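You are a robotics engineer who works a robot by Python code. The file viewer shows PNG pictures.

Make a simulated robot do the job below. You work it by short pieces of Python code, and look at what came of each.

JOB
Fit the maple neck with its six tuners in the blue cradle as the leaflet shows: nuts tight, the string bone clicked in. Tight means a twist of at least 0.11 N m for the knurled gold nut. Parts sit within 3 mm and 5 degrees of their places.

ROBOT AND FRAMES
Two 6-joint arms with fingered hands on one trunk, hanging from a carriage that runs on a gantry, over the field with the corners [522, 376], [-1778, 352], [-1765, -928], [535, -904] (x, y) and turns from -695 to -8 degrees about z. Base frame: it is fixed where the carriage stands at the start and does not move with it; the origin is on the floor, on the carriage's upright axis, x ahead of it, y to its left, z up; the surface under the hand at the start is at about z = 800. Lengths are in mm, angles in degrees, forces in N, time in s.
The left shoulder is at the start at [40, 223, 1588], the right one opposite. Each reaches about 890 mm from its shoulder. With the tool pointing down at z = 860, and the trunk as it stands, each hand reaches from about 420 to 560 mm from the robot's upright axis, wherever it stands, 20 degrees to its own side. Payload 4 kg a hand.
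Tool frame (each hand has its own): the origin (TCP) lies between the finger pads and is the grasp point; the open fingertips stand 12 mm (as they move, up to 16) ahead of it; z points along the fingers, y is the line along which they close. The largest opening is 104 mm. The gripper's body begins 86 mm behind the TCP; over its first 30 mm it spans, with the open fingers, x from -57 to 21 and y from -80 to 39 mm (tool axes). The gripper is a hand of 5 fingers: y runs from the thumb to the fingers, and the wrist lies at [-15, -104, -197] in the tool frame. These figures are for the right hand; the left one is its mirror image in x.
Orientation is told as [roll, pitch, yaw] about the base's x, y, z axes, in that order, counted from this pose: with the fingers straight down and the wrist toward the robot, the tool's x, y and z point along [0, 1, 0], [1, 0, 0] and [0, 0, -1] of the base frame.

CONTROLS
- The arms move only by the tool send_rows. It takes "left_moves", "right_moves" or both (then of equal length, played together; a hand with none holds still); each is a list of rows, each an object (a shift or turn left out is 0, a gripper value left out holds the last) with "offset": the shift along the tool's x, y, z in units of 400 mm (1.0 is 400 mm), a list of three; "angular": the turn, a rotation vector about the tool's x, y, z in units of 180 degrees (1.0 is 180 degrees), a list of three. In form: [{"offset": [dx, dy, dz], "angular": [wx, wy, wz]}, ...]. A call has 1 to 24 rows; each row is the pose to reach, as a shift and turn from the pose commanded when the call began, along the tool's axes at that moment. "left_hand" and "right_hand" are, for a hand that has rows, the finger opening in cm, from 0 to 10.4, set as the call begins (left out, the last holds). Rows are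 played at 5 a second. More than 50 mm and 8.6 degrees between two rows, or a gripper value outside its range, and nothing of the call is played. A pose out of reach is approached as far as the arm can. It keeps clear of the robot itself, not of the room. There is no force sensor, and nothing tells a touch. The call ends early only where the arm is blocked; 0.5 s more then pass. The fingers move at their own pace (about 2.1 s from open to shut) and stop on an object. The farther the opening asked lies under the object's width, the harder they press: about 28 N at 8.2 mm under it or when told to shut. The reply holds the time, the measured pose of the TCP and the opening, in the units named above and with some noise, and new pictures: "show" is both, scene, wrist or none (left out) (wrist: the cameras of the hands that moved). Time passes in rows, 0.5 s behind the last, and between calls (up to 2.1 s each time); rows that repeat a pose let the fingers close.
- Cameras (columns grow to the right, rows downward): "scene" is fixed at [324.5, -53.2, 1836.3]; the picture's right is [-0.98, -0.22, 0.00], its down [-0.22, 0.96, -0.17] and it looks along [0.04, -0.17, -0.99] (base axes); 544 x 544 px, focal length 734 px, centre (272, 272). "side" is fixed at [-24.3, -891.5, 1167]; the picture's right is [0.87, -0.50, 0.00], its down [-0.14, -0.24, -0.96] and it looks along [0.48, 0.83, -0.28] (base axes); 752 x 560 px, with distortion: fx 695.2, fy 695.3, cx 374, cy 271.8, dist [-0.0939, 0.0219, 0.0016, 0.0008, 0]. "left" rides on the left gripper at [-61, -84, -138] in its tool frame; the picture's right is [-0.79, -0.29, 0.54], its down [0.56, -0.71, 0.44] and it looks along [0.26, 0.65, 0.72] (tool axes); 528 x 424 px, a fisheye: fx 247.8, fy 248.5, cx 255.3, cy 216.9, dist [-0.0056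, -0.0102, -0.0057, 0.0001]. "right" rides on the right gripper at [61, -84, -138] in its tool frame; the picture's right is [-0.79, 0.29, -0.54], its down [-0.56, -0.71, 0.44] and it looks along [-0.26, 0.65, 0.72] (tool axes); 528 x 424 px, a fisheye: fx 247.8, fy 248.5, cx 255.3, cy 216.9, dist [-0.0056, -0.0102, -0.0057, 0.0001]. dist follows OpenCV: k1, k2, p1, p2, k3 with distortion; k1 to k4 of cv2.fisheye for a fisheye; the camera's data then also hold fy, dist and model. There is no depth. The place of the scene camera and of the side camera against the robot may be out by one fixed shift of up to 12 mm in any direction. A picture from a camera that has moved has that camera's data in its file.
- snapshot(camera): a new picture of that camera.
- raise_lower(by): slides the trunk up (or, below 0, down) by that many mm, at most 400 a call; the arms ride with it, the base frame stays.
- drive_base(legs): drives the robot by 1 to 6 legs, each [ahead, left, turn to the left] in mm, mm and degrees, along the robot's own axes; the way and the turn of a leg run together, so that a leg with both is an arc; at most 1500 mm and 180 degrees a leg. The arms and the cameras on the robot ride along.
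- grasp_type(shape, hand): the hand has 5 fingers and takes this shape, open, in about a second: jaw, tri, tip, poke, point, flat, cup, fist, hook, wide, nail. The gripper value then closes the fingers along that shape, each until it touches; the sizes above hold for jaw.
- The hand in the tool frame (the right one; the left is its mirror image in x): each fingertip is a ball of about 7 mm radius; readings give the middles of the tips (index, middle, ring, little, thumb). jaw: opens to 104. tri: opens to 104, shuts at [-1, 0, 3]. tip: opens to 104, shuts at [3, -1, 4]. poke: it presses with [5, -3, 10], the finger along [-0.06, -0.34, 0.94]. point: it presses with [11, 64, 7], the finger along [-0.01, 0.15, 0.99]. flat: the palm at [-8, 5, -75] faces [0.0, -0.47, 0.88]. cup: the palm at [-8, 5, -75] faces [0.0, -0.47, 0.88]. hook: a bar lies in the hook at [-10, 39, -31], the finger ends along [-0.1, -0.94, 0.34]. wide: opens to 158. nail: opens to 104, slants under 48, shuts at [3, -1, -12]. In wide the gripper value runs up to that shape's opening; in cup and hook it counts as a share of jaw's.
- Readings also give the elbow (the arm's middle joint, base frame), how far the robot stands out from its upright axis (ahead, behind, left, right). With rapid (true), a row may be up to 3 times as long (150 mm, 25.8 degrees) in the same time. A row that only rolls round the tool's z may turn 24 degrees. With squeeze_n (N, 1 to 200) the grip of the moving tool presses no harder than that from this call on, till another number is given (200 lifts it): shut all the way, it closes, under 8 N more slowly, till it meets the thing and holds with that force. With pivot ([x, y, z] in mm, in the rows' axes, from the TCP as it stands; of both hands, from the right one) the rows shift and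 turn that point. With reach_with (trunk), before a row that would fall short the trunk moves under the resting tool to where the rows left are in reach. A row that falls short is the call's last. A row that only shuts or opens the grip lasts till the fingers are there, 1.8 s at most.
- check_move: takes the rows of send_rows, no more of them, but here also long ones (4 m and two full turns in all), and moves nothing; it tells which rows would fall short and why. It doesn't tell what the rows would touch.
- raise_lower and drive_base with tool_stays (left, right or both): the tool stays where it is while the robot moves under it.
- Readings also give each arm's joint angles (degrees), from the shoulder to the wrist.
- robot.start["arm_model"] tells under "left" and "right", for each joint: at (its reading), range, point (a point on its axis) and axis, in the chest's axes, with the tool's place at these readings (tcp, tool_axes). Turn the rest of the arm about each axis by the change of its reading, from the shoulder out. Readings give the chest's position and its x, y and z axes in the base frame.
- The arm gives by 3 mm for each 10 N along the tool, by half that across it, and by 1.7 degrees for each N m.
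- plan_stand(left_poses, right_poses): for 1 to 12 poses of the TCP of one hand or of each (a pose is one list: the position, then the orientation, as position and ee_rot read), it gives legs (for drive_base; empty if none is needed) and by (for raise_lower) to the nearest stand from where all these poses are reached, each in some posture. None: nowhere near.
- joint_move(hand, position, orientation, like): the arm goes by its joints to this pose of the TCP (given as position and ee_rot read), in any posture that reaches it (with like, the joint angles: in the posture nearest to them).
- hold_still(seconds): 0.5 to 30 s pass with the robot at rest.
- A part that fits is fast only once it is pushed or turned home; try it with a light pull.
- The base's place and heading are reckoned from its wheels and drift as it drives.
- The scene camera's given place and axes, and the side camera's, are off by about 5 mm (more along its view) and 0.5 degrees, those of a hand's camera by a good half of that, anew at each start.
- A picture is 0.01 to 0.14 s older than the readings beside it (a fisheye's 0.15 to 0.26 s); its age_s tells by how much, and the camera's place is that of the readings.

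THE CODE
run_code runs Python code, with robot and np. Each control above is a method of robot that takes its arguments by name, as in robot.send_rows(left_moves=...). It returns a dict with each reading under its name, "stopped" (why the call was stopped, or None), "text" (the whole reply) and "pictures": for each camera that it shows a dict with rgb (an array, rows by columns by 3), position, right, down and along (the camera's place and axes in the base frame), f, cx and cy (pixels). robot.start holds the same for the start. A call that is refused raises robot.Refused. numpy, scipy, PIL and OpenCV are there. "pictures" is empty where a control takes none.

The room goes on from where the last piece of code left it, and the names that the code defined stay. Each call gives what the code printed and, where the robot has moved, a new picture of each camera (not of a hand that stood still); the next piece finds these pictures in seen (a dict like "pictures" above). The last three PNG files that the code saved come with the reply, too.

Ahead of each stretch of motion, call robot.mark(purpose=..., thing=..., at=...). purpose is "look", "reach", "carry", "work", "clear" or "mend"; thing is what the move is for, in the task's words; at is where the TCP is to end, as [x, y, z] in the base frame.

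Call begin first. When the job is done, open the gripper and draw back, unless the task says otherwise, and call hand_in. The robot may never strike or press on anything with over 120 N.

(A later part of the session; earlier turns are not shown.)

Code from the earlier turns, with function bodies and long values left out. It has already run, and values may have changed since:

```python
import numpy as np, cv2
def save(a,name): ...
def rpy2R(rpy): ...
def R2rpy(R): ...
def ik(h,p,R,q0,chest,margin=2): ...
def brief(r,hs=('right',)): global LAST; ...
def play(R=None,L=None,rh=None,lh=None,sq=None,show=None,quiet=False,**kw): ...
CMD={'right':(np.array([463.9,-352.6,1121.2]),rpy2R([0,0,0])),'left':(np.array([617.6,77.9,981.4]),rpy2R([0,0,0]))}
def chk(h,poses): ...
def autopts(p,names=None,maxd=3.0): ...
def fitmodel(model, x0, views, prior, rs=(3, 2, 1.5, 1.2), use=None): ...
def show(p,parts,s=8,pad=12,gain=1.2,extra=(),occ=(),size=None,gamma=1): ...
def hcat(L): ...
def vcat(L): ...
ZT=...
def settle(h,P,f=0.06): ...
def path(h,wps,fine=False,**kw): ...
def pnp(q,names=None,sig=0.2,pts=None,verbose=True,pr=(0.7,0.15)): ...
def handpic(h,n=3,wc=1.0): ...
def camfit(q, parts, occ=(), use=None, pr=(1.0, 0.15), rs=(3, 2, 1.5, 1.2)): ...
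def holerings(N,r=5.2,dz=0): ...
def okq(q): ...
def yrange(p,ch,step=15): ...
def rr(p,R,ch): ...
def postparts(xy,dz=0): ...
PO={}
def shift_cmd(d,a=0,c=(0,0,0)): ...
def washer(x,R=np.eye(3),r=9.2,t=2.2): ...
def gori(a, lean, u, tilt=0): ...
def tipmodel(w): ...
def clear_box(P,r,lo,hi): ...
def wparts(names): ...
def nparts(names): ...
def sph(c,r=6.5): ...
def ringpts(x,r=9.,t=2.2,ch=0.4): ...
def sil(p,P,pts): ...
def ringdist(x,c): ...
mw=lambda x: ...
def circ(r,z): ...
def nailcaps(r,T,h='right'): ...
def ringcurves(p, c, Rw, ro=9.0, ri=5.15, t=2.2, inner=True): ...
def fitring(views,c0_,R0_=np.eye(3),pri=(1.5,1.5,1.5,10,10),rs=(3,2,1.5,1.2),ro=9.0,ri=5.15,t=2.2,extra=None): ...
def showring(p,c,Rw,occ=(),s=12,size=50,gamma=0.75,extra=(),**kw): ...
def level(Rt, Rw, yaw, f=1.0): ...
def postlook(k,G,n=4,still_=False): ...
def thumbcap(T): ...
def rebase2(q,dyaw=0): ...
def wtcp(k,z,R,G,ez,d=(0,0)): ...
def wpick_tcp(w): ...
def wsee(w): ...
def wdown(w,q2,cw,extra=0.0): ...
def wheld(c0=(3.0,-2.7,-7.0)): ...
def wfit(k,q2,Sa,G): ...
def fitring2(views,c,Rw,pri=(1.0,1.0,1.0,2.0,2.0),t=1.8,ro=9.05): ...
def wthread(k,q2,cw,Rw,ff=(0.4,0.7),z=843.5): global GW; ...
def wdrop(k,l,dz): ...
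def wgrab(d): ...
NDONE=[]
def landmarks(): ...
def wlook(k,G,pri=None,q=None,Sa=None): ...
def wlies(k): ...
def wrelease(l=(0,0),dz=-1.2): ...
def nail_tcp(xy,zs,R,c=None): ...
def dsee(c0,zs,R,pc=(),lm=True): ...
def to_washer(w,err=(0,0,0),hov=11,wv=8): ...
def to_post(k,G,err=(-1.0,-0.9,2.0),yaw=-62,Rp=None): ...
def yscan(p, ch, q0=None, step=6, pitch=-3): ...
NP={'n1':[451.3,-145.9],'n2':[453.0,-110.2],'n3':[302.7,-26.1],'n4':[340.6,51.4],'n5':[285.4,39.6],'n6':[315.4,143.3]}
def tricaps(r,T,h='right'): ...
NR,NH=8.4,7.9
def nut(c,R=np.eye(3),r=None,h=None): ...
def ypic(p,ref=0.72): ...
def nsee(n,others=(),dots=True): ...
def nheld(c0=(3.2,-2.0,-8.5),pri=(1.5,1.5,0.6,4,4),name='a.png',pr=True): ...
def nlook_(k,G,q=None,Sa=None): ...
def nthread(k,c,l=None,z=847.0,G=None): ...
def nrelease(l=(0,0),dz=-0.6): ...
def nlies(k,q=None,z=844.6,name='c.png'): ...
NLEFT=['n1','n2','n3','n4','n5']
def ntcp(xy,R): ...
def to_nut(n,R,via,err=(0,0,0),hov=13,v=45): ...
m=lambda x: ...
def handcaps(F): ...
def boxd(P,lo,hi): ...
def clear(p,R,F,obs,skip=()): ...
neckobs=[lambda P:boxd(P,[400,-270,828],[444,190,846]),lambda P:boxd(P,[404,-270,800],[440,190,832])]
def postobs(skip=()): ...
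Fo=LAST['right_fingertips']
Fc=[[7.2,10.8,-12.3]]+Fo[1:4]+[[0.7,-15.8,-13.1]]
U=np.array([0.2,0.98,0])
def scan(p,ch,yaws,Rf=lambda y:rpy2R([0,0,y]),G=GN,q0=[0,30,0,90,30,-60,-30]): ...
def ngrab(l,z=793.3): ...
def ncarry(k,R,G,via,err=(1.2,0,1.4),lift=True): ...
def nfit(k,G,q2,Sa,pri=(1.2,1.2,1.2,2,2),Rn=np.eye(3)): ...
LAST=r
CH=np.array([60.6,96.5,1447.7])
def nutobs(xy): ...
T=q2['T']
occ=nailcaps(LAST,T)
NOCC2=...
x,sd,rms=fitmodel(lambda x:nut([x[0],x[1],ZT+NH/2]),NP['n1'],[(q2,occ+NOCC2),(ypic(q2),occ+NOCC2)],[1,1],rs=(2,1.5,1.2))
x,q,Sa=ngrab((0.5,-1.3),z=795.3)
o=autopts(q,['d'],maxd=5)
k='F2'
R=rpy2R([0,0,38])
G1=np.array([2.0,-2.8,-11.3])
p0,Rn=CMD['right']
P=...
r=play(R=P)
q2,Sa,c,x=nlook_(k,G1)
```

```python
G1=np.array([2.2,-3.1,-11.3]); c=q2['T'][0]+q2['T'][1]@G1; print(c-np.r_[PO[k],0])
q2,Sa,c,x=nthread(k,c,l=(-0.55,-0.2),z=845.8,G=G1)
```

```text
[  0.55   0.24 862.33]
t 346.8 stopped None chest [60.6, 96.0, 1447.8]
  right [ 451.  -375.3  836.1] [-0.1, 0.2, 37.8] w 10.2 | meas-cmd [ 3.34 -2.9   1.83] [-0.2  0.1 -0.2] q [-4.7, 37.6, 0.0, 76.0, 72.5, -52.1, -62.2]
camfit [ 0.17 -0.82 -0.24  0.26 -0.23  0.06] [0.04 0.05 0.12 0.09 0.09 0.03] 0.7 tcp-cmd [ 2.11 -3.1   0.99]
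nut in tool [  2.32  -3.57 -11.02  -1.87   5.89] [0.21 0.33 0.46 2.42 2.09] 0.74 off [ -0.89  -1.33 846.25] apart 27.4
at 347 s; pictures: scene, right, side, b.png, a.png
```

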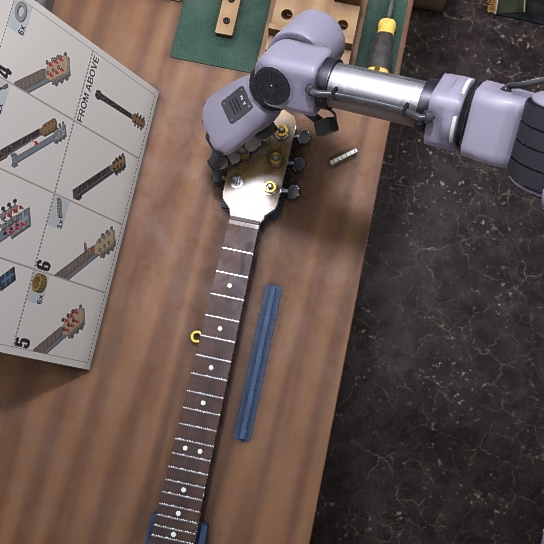

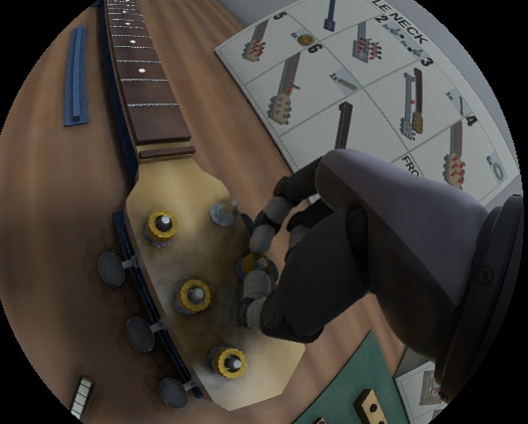

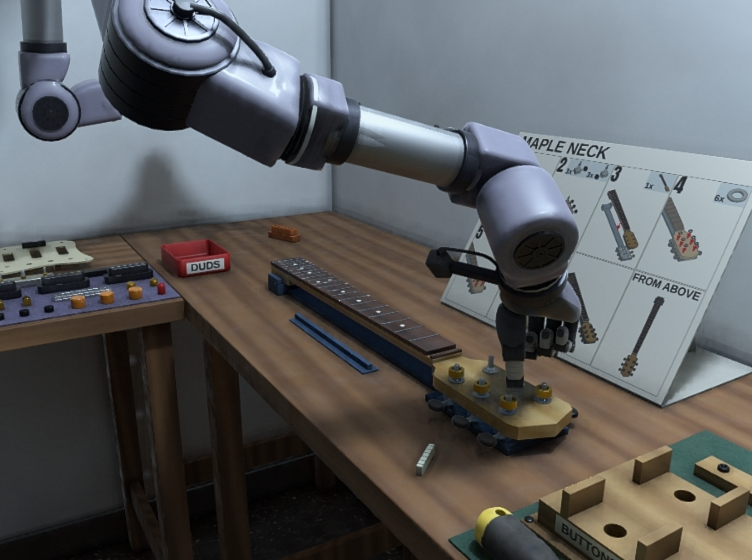

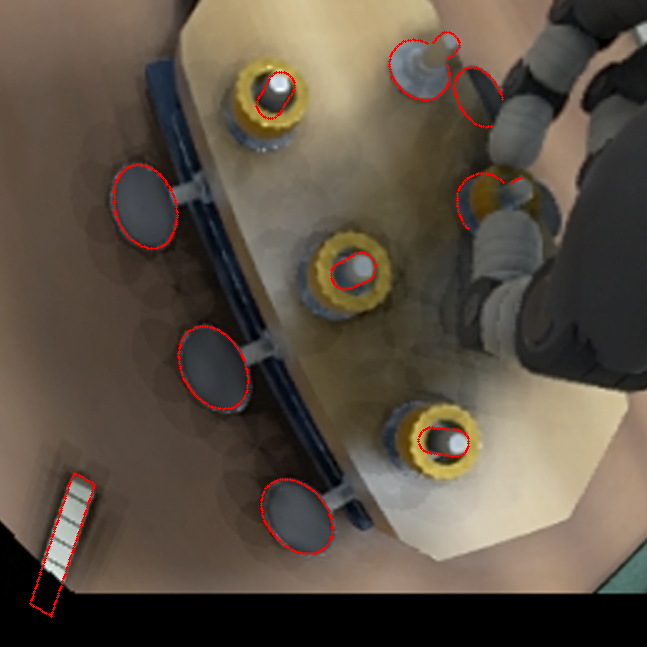

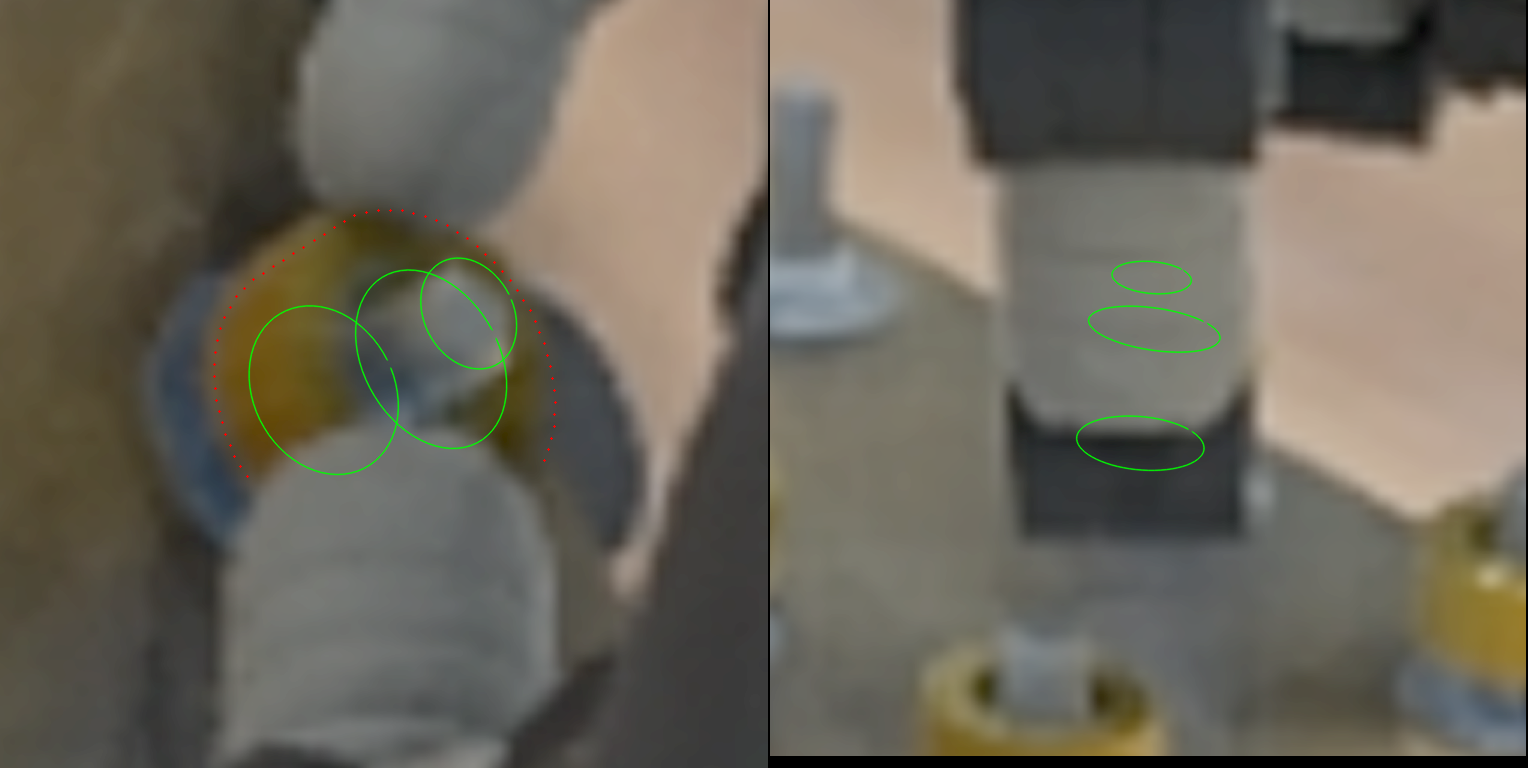

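```python
nrelease(l=(0.6,0.9),dz=-1.0)
NDONE.append('F2'); NLEFT.remove('n1')
q=handpic('right',5); q2=camfit(q,landmarks(),nailcaps(LAST,q['T'])+thumbcap(q['T']),pr=(2,0.15),rs=(4,3,2,1.5,1.2))
x=nlies('F2',q2); brief(LAST)
NP['n2']=[453.1,-110.1]
for a in (94,96,98):
    for lean in(-9,-11,-13):
        R=gori(a,lean,U); p=ntcp(NP['n2'],R); c=clear(p,R,Fo,neckobs); qq,e=ik('right',p,R,[13,4,0,64,40,-86,-89],CH)
        print(a,lean,np.round(R2rpy(R),1),{k:v for k,v in c.items() if k[0] in 'it'},np.round(qq),round(e,1))
```

```text
camfit [ 0.09  0.18 -1.25 -0.04 -0.2  -0.2 ] [0.07 0.07 0.14 0.1  0.08 0.04] 0.7 tcp-cmd [ 1.66 -1.54  0.43]
nut F2 z 845.72 [ 0.31 -0.45  1.12 -3.24 -4.19] [0.2  0.13 0.26 1.99 2.49] 0.75
t 351.0 stopped None chest [60.1, 95.4, 1447.5]
  right [ 450.6 -373.9  863.8] [-0.1, 0.2, 37.8] w 26.5 | meas-cmd [ 2.34 -2.4   2.53] [-0.2  0.1 -0.2] q [-7.9, 40.7, 0.0, 82.9, 72.3, -52.1, -56.3]
94 -9 [ 8.8  1.8 82.6] {'itip': 4.1, 'imid': 4.3, 'iprox': 4.4, 'ttip': 5.0, 'tprox': 1.2, 'tmeta': 1.8} [ 12.   4.   0.  67.  40. -84. -87.] 0.0
94 -11 [10.8  2.2 82.7] {'itip': 4.1, 'imid': 5.1, 'iprox': 5.3, 'ttip': 5.1, 'tprox': 1.9, 'tmeta': 3.3} [ 13.   4.   0.  65.  40. -85. -86.] 0.0
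94 -13 [12.7  2.6 82.8] {'itip': 4.2, 'imid': 5.6, 'iprox': 6.2, 'ttip': 5.1, 'tprox': 2.6, 'tmeta': 4.7} [ 15.   4.   0.  62.  39. -86. -85.] 0.0
96 -9 [ 8.8  1.8 84.6] {'itip': 3.3, 'imid': 2.7, 'iprox': 2.7, 'ttip': 5.7, 'tprox': 2.6, 'tmeta': 3.2} [ 12.   4.   0.  66.  40. -85. -89.] 0.0
96 -11 [10.8  2.2 84.7] {'itip': 3.4, 'imid': 3.5, 'iprox': 3.6, 'ttip': 5.7, 'tprox': 3.2, 'tmeta': 4.7} [ 14.   4.   0.  64.  39. -86. -88.] 0.0
96 -13 [12.7  2.6 84.8] {'itip': 3.4, 'imid': 4.2, 'iprox': 4.4, 'ttip': 5.8, 'tprox': 3.9, 'tmeta': 6.2} [ 15.   4.   0.  61.  39. -87. -87.] 0.0
98 -9 [ 8.8  1.8 86.6] {'itip': 2.6, 'imid': 1.1, 'iprox': 0.9, 'ttip': 6.3, 'tprox': 3.9, 'tmeta': 4.6} [ 13.   4.   0.  65.  39. -86. -90.] 0.0
98 -11 [10.8  2.2 86.7] {'itip': 2.6, 'imid': 1.9, 'iprox': 1.8, 'ttip': 6.4, 'tprox': 4.6, 'tmeta': 6.1} [ 14.   3.   0.  62.  39. -87. -90.] 0.0
98 -13 [12.7  2.6 86.8] {'itip': 2.7, 'imid': 2.7, 'iprox': 2.7, 'ttip': 6.5, 'tprox': 5.3, 'tmeta': 7.6} [ 16.   3.   0.  60.  38. -88. -89.] 0.0
at 351 s; pictures: scene, right, side, c.png
```

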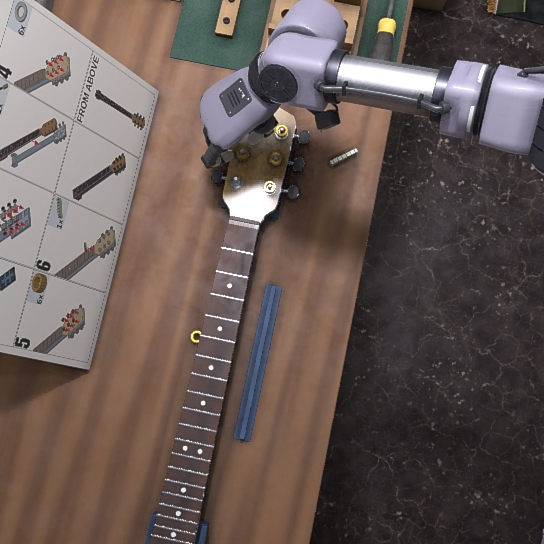

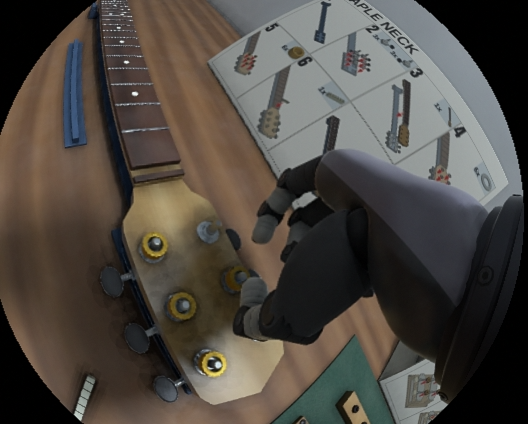

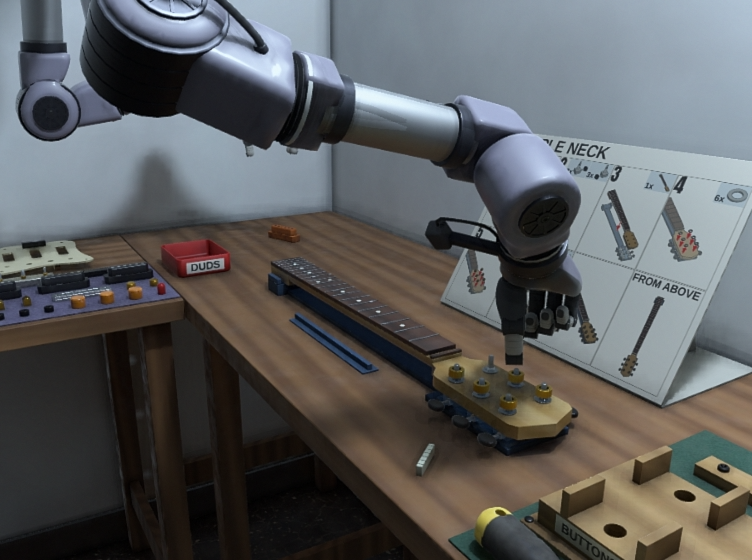

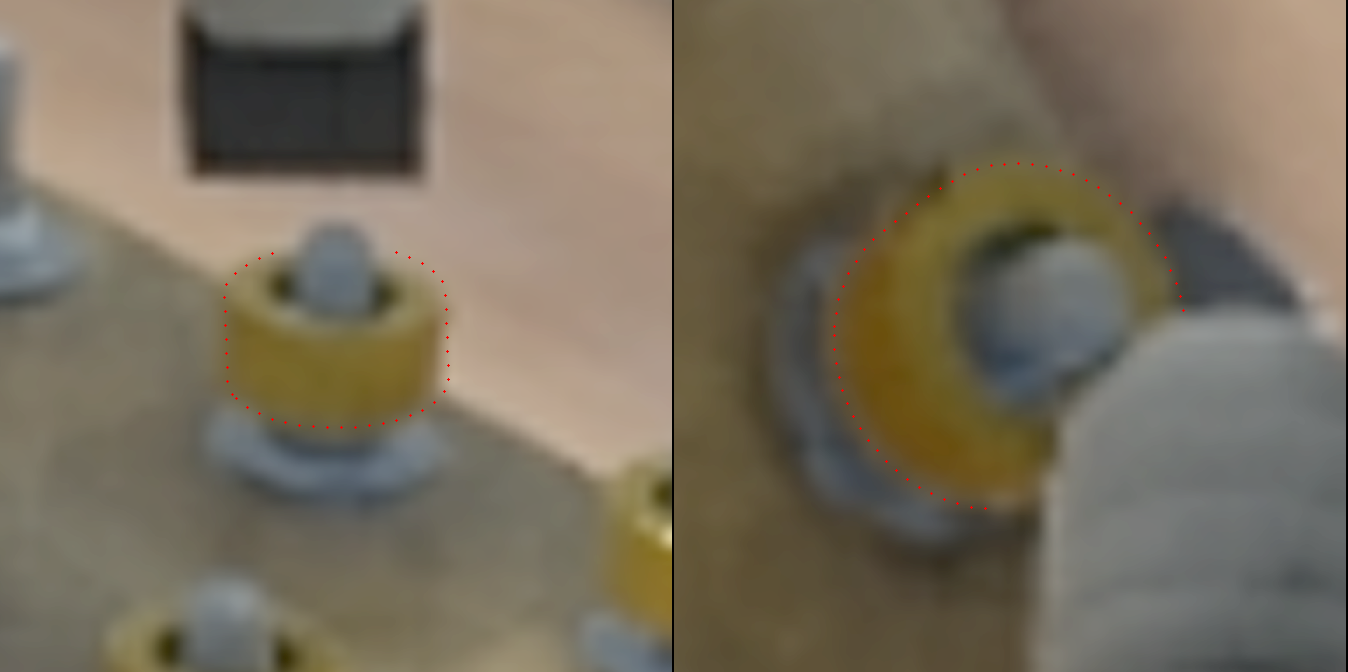

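```python
R=gori(96,-11,U); tg=ntcp(NP['n2'],R); robot.mark(purpose='reach',thing='knurled gold nut',at=tg.tolist()); TG2=tg.copy()
tg=tg-np.array([1.5,-0.8,-1.3]); p0,R0_=CMD['right']
P=settle('right',path('right',[(np.array([464.,-320,870]),rpy2R([1,0,47]),38),(np.array([478.,-160,858]),gori(94,-10,U),40),(tg+[12,-3,34],R,24),(tg+[3,0,10],R,10)],v=40,w=8))
c=chk('right',P); print(len(P),c)
for p_,R_ in P: print(p_.round(1),np.round(R2rpy(R_),1),min(clear(p_,R_,Fo,neckobs+postobs()).values()))
assert c.startswith('every')
r=play(R=P); print(r['right_fingertips'])
q=handpic('right',6); o=autopts(q,['d'],maxd=5); q2=pnp(q,pts=o,pr=(1.5,0.15)); T=q2['T']; occ=nailcaps(LAST,T)
print('to go',TG2-T[0],np.round(R2rpy(T[1]),1),clear(T[0],T[1],r['right_fingertips'],neckobs))
save(show(q2,nut(np.r_[NP['n2'],ZT+NH/2]),s=10,size=76,gamma=0.6),'a.png')
```

```text
13 every row is in reach
[ 453.5 -354.2  864.2] [ 0.3  0.  41. ] 17.0
[ 463.4 -317.9  869. ] [ 1.2  0.2 47.6] 19.5
[ 467.3 -282.8  867.2] [ 2.9  0.9 55.2] 26.5
[ 470.3 -247.9  864.6] [ 4.8  1.6 63. ] 27.8
[ 473.4 -212.   861.9] [ 6.8  2.  71. ] 29.1
[ 476.5 -177.   859.3] [ 8.8  2.  78.8] 31.5
[ 475.2 -149.7  852. ] [10.   2.  83.1] 26.3
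[ 469.7 -129.   839.9] [10.4  2.1 83.9] 15.9
[ 464.7 -112.1  828.6] [10.7  2.2 84.6] 9.8
[ 461.1 -109.4  819.1] [10.8  2.2 84.7] 6.1
[ 457.5 -108.2  809.7] [10.8  2.2 84.7] 3.4
[ 455.9 -107.7  805.5] [10.8  2.2 84.7] 2.4
[ 455.8 -107.6  805.2] [10.8  2.2 84.7] 2.4
t 353.6 stopped None chest [60.2, 95.5, 1447.5]
  right [ 457.  -109.4  805.4] [10.8, 2.5, 84.4] w 26.5 | meas-cmd [ 1.18 -1.77  0.21] [-0.31  0.05 -0.27] q [13.4, 3.8, 0.0, 66.4, 39.1, -88.0, -85.9]
[[7.6, 19.2, -10.7], [-10.0, -4.4, -47.5], [-25.6, -6.8, -54.7], [-42.6, -9.7, -62.1], [1.2, -21.2, -12.1]]
pnp 7 [ 0.19  0.52  0.81  0.07 -0.   -0.22] rms 0.13 tcp-cmd [ 1.68 -0.92  1.11]
to go [ -3.18   0.12 -12.41] [10.8  2.3 84.3] {'itip': 6.1, 'imid': 4.6, 'iprox': 7.1, 'ttip': 5.3, 'tprox': 3.1, 'tmeta': 13.9, 'mid': 21.6, 'ring': 37.6, 'lit': 58.4}
at 354 s; pictures: scene, right, side, a.png
```

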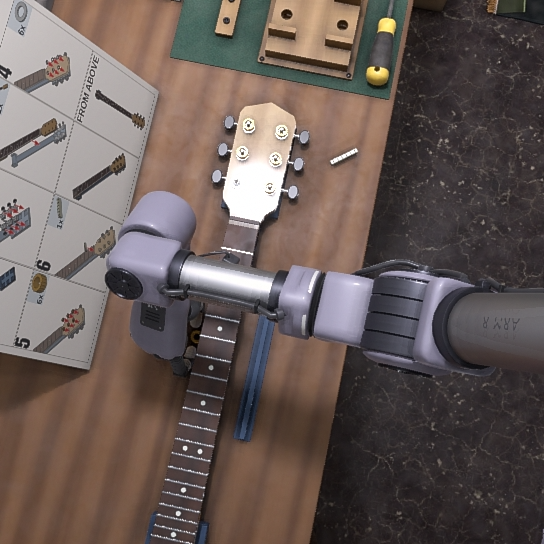

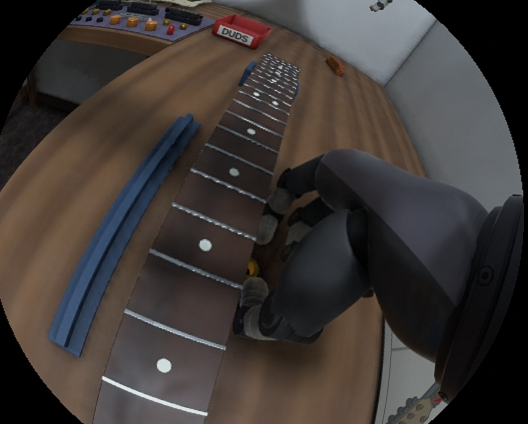

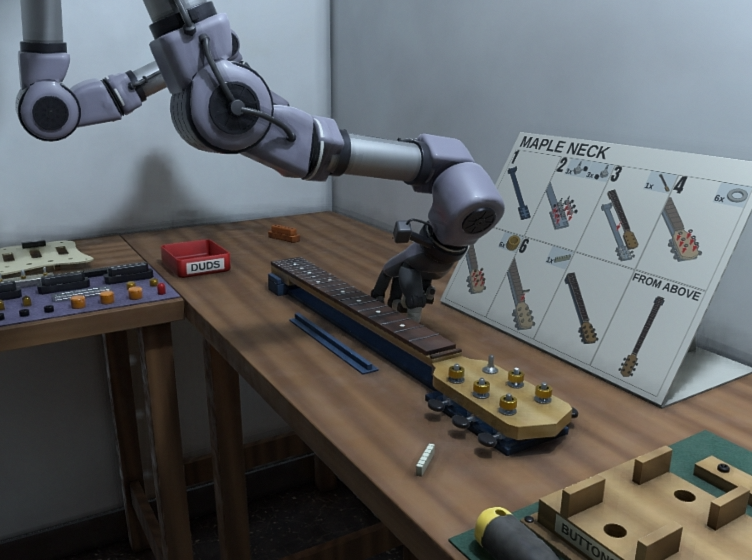

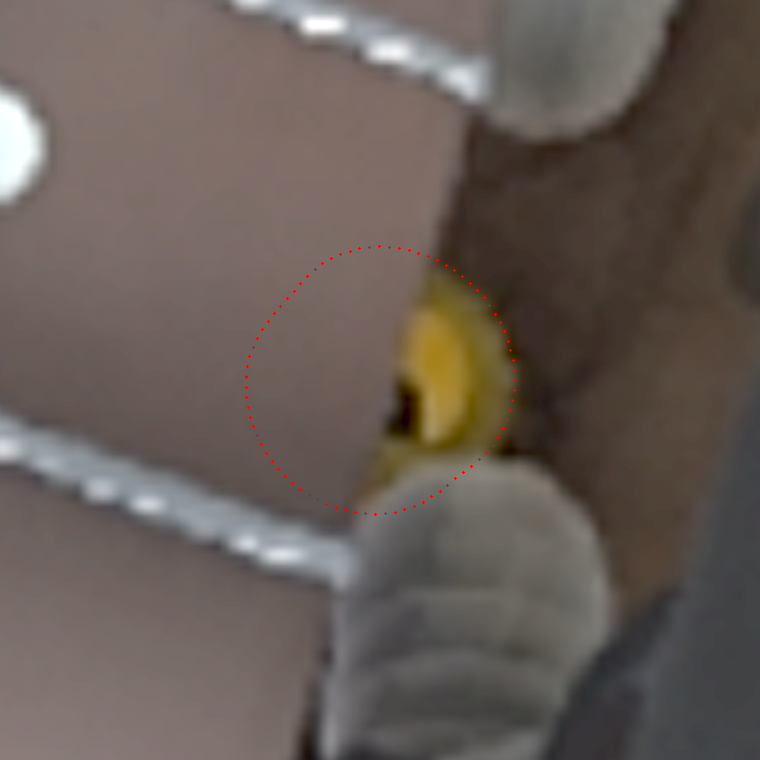

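```python
x,q,Sa=ngrab((-2.4,0.0),z=CMD['right'][0][2]-12.2)
o=autopts(q,['d'],maxd=5); q2=pnp(q,pts=o,pr=(1.5,0.15)); print(q2['T'][0],TG2)
```

```text
t 354.5 stopped None chest [60.1, 95.5, 1447.6]
  right [ 456.8 -109.4  794.6] [10.9, 2.1, 84.4] w 27.4 | meas-cmd [ 3.38 -1.77  1.61] [ 0.1   0.11 -0.28] q [14.1, 3.8, 0.0, 63.1, 39.3, -86.1, -87.6]
[[8.2, 17.2, -12.0], [-10.0, -4.4, -47.5], [-25.6, -6.8, -54.7], [-42.6, -9.7, -62.1], [1.2, -21.2, -12.1]]
t 355.8 stopped None chest [60.2, 95.5, 1447.5]
  right [ 457.2 -109.5  794.1] [10.8, 2.2, 84.4] w 13.7 | meas-cmd [ 3.78 -1.87  1.11] [-0.01  0.02 -0.27] q [14.1, 3.8, 0.0, 63.1, 39.3, -85.9, -87.6]
nut in tool [  2.09  -1.38 -10.87   0.59  -0.78] [0.41 0.48 0.57 3.9  3.77] 0.46 tips [[6.8, 11.1, -13.3], [1.2, -15.2, -14.6]] apart 26.9 13.7
pnp 7 [-0.42 -0.16 -1.33  0.13 -0.01 -0.29] rms 0.12 tcp-cmd [ 2.38 -1.8  -1.22]
[ 455.8  -109.43  791.77] [ 454.32 -108.43  793.89]
at 356 s; pictures: scene, right, side, b.png
```

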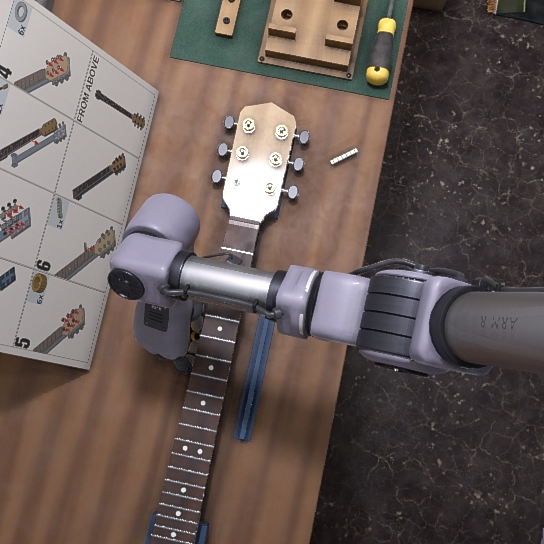

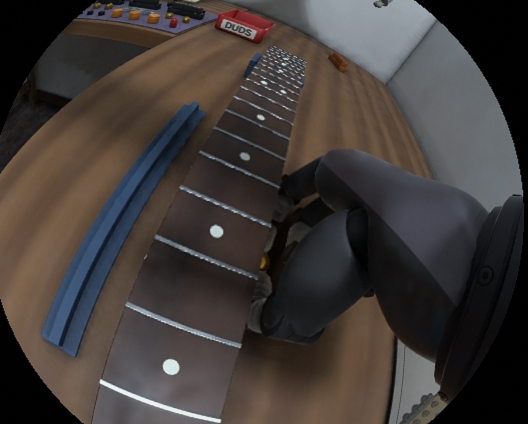

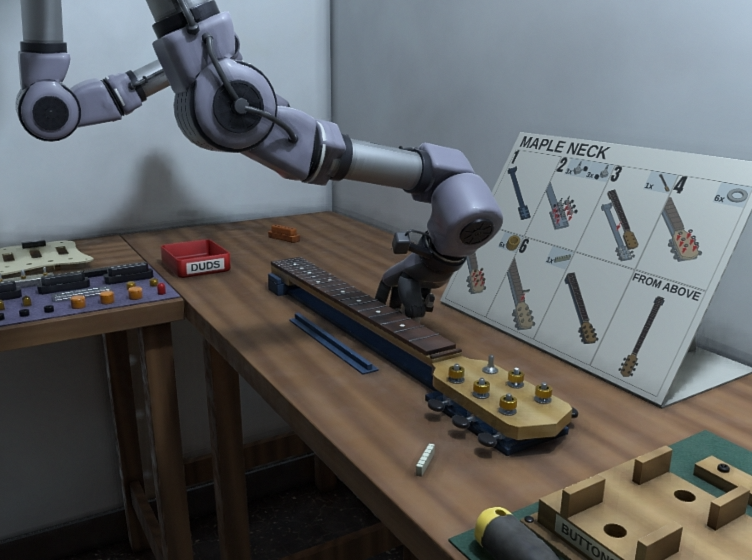

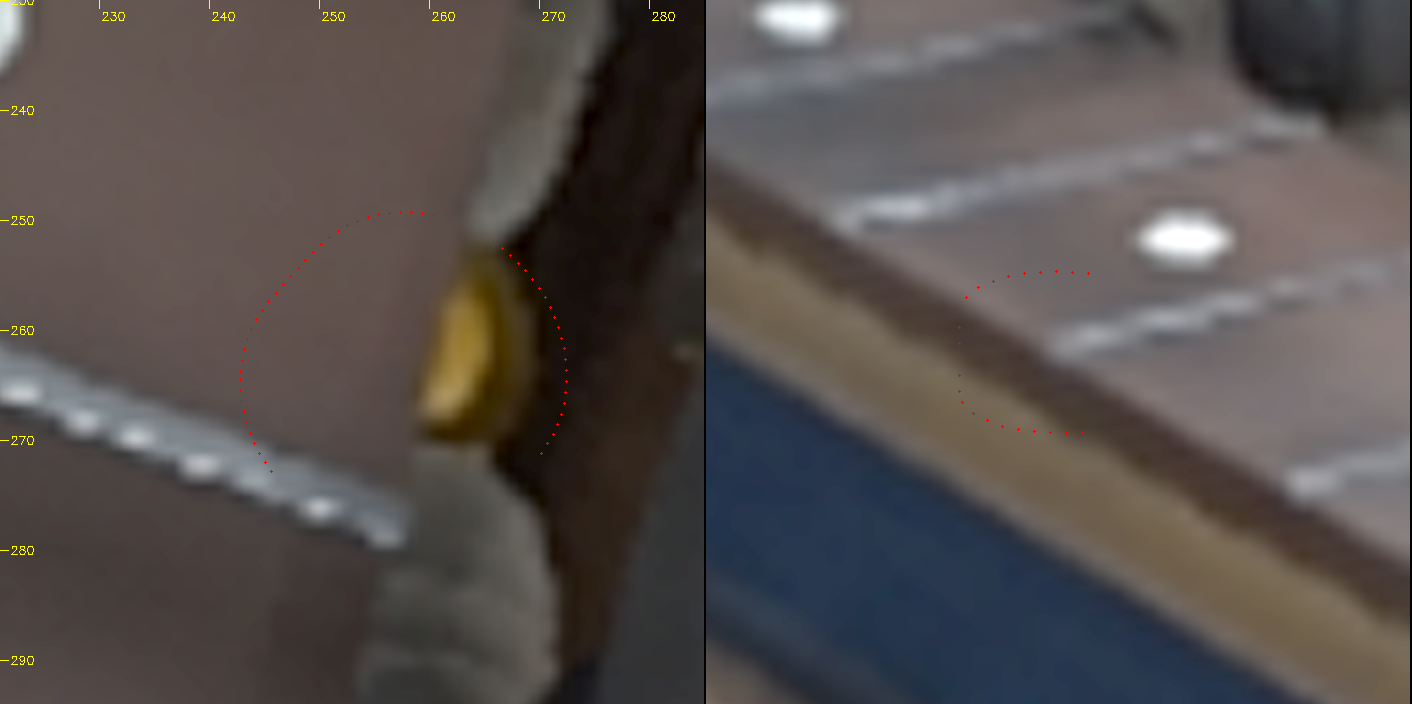

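```python
k='F3'; G2=np.array([4.0,-2.0,-11.8]); p0,Rn=CMD['right']
for a in (44,50,56,62):
    R=gori(a,-10,U); print(a,clear(np.r_[PO[k],845]-R@G2,R,Fo,postobs([k])))
R=gori(52,-10,U)
keep=CMD['right']; P0=[(p0+[1,0,4],Rn),(p0+[3.5,0,11],Rn)]; CMD['right']=P0[-1]
P=ncarry(k,R,G2,[(p0+[12,-3,32],Rn,16),(np.array([474.,-190,861]),gori(82,-10.5,U),38),(np.array([464.,-280,866]),gori(60,-10,U),38)],err=(1.8,-2.0,0.5),lift=False)
CMD['right']=keep; P=P0+P
c=chk('right',P); print(len(P),c)
for p,R_ in P: print(p.round(1),np.round(R2rpy(R_),1),min(clear(p,R_,Fc,neckobs+postobs()).values()))
assert c.startswith('every')
r=play(R=P)
q2,Sa,c,x=nlook_(k,G2)
```

```text
44 {'itip': 42.7, 'imid': 52.7, 'iprox': 66.2, 'ttip': 9.8, 'tprox': 7.6, 'tmeta': 27.3, 'mid': 21.7, 'ring': 17.6, 'lit': 30.5}
50 {'itip': 43.8, 'imid': 54.3, 'iprox': 68.2, 'ttip': 10.3, 'tprox': 8.1, 'tmeta': 28.7, 'mid': 23.3, 'ring': 19.9, 'lit': 33.3}
56 {'itip': 44.8, 'imid': 55.8, 'iprox': 70.1, 'ttip': 8.5, 'tprox': 7.0, 'tmeta': 28.6, 'mid': 25.0, 'ring': 22.4, 'lit': 36.1}
62 {'itip': 45.5, 'imid': 57.0, 'iprox': 71.8, 'ttip': 5.1, 'tprox': 3.3, 'tmeta': 26.9, 'mid': 26.7, 'ring': 25.1, 'lit': 38.9}
14 every row is in reach
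[ 454.4 -107.6  797. ] [10.8  2.2 84.7] 2.8
[ 456.9 -107.6  804. ] [10.8  2.2 84.7] 3.8
[ 459.8 -108.6  811. ] [10.8  2.2 84.7] 5.4
[ 465.3 -115.3  825.7] [10.8  2.2 83.8] 10.5
[ 469.3 -146.   841.1] [10.6  2.2 78.4] 16.9
[ 472.8 -180.1  856.2] [10.4  2.1 72.3] 26.8
[ 471.4 -213.1  862.3] [10.2  2.1 65. ] 29.1
[ 467.8 -245.5  864.1] [10.   2.  57.1] 27.6
[ 463.7 -277.4  865.5] [ 9.8  2.  49.4] 31.2
[ 455.6 -304.5  863.8] [ 9.8  2.  43.5] 19.7
[ 449.  -323.7  859.9] [ 9.8  2.  40.6] 12.5
[ 446.5 -331.   853.4] [ 9.8  2.  40.6] 9.8
[ 446.5 -331.1  849.8] [ 9.8  2.  40.6] 7.2
[ 446.5 -331.1  849.5] [ 9.8  2.  40.6] 7.1
t 358.9 stopped None chest [60.1, 95.5, 1447.5]
  right [ 447.8 -334.2  850. ] [9.8, 2.0, 40.3] w 11.2 | meas-cmd [ 1.29 -3.11  0.47] [-0.01  0.01 -0.34] q [-1.1, 35.5, 0.0, 77.0, 71.5, -63.8, -56.3]
camfit [ 0.67  0.14 -0.01  0.17  0.03 -0.17] [0.08 0.07 0.23 0.11 0.1  0.06] 0.66 tcp-cmd [ 1.61 -2.25  0.01]
nut in tool [  5.18  -2.13 -11.5   -3.64  -1.98] [0.19 0.3  0.46 2.65 3.45] 0.52 off [ -1.07   0.57 861.83] apart 26.7
at 359 s; pictures: scene, right, side, b.png, a.png
```

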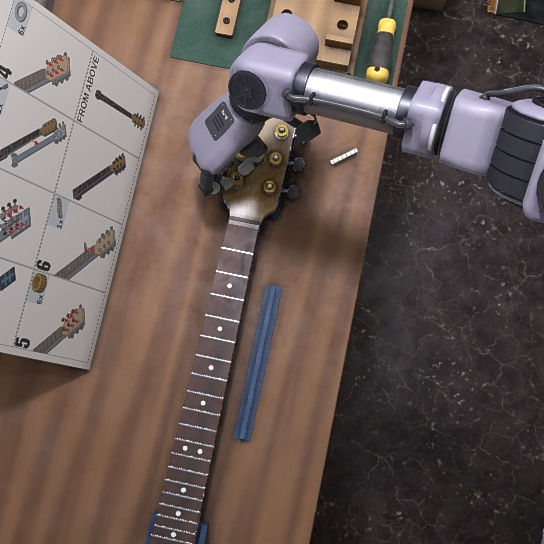

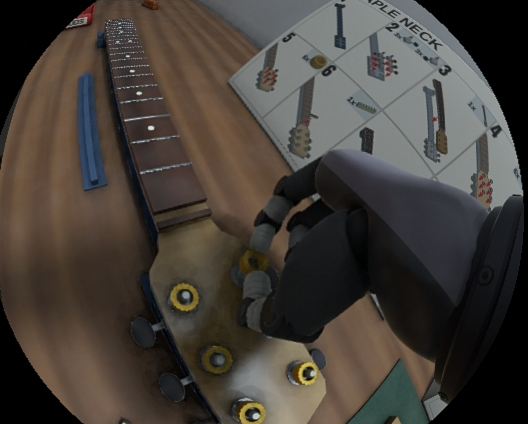

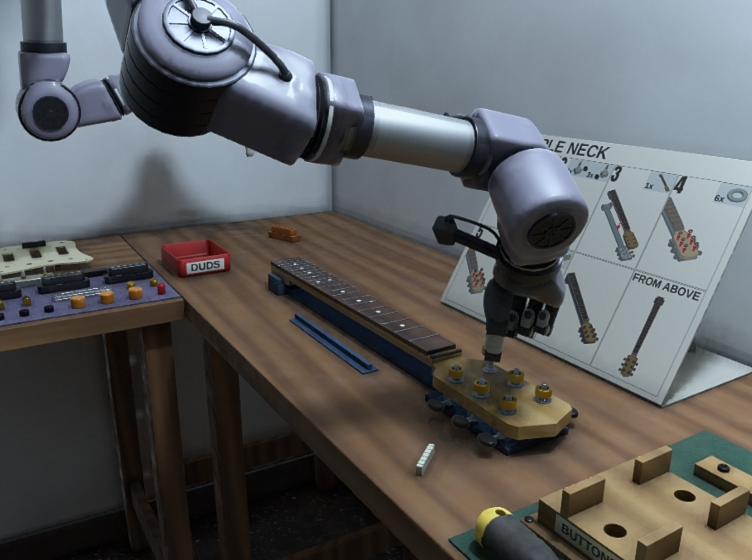

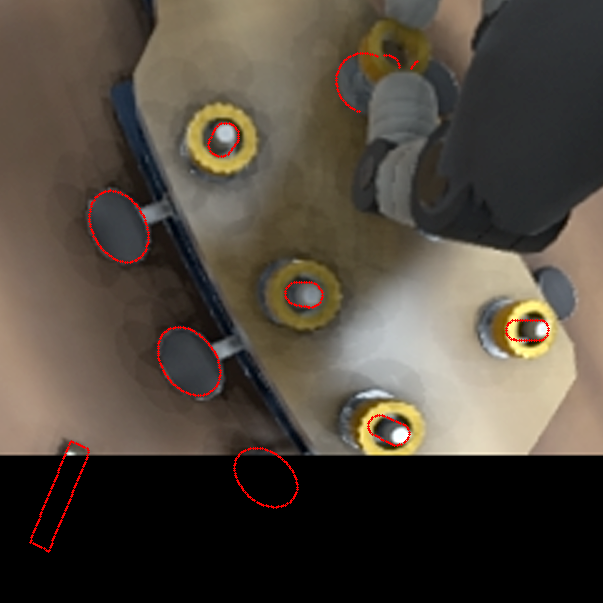

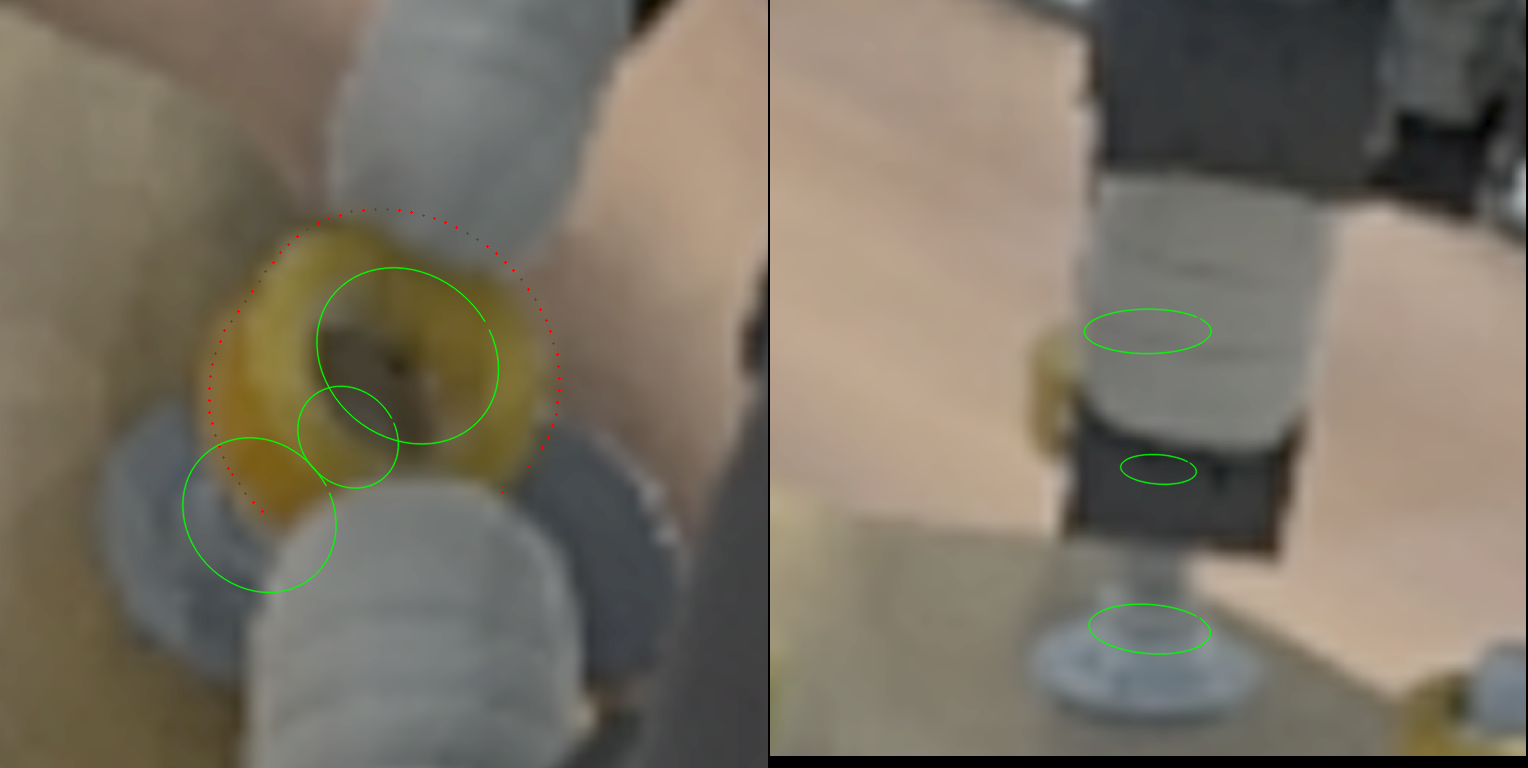

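```python
G2=np.array([5.4,-2.4,-11.5])
q2,Sa,c,x=nthread(k,c,l=(1.25,-0.6),z=846.0,G=G2)
```

```text
t 360.1 stopped None chest [60.2, 95.4, 1447.5]
  right [ 449.8 -333.5  835.6] [9.8, 2.0, 40.3] w 11.2 | meas-cmd [ 2.04 -1.81  1.9 ] [-0.01  0.01 -0.34] q [0.8, 33.9, 0.0, 72.9, 71.0, -63.6, -59.2]
camfit [ 0.01 -0.51  0.73  0.05  0.09 -0.26] [0.06 0.08 0.22 0.12 0.1  0.06] 0.63 tcp-cmd [ 1.4  -2.05  1.9 ]
nut in tool [  4.93  -2.72 -11.07  -9.47  -0.23] [0.19 0.3  0.42 2.38 2.73] 0.74 off [ -0.36  -0.32 847.45] apart 27.9
at 360 s; pictures: scene, right, side, b.png, a.png
```

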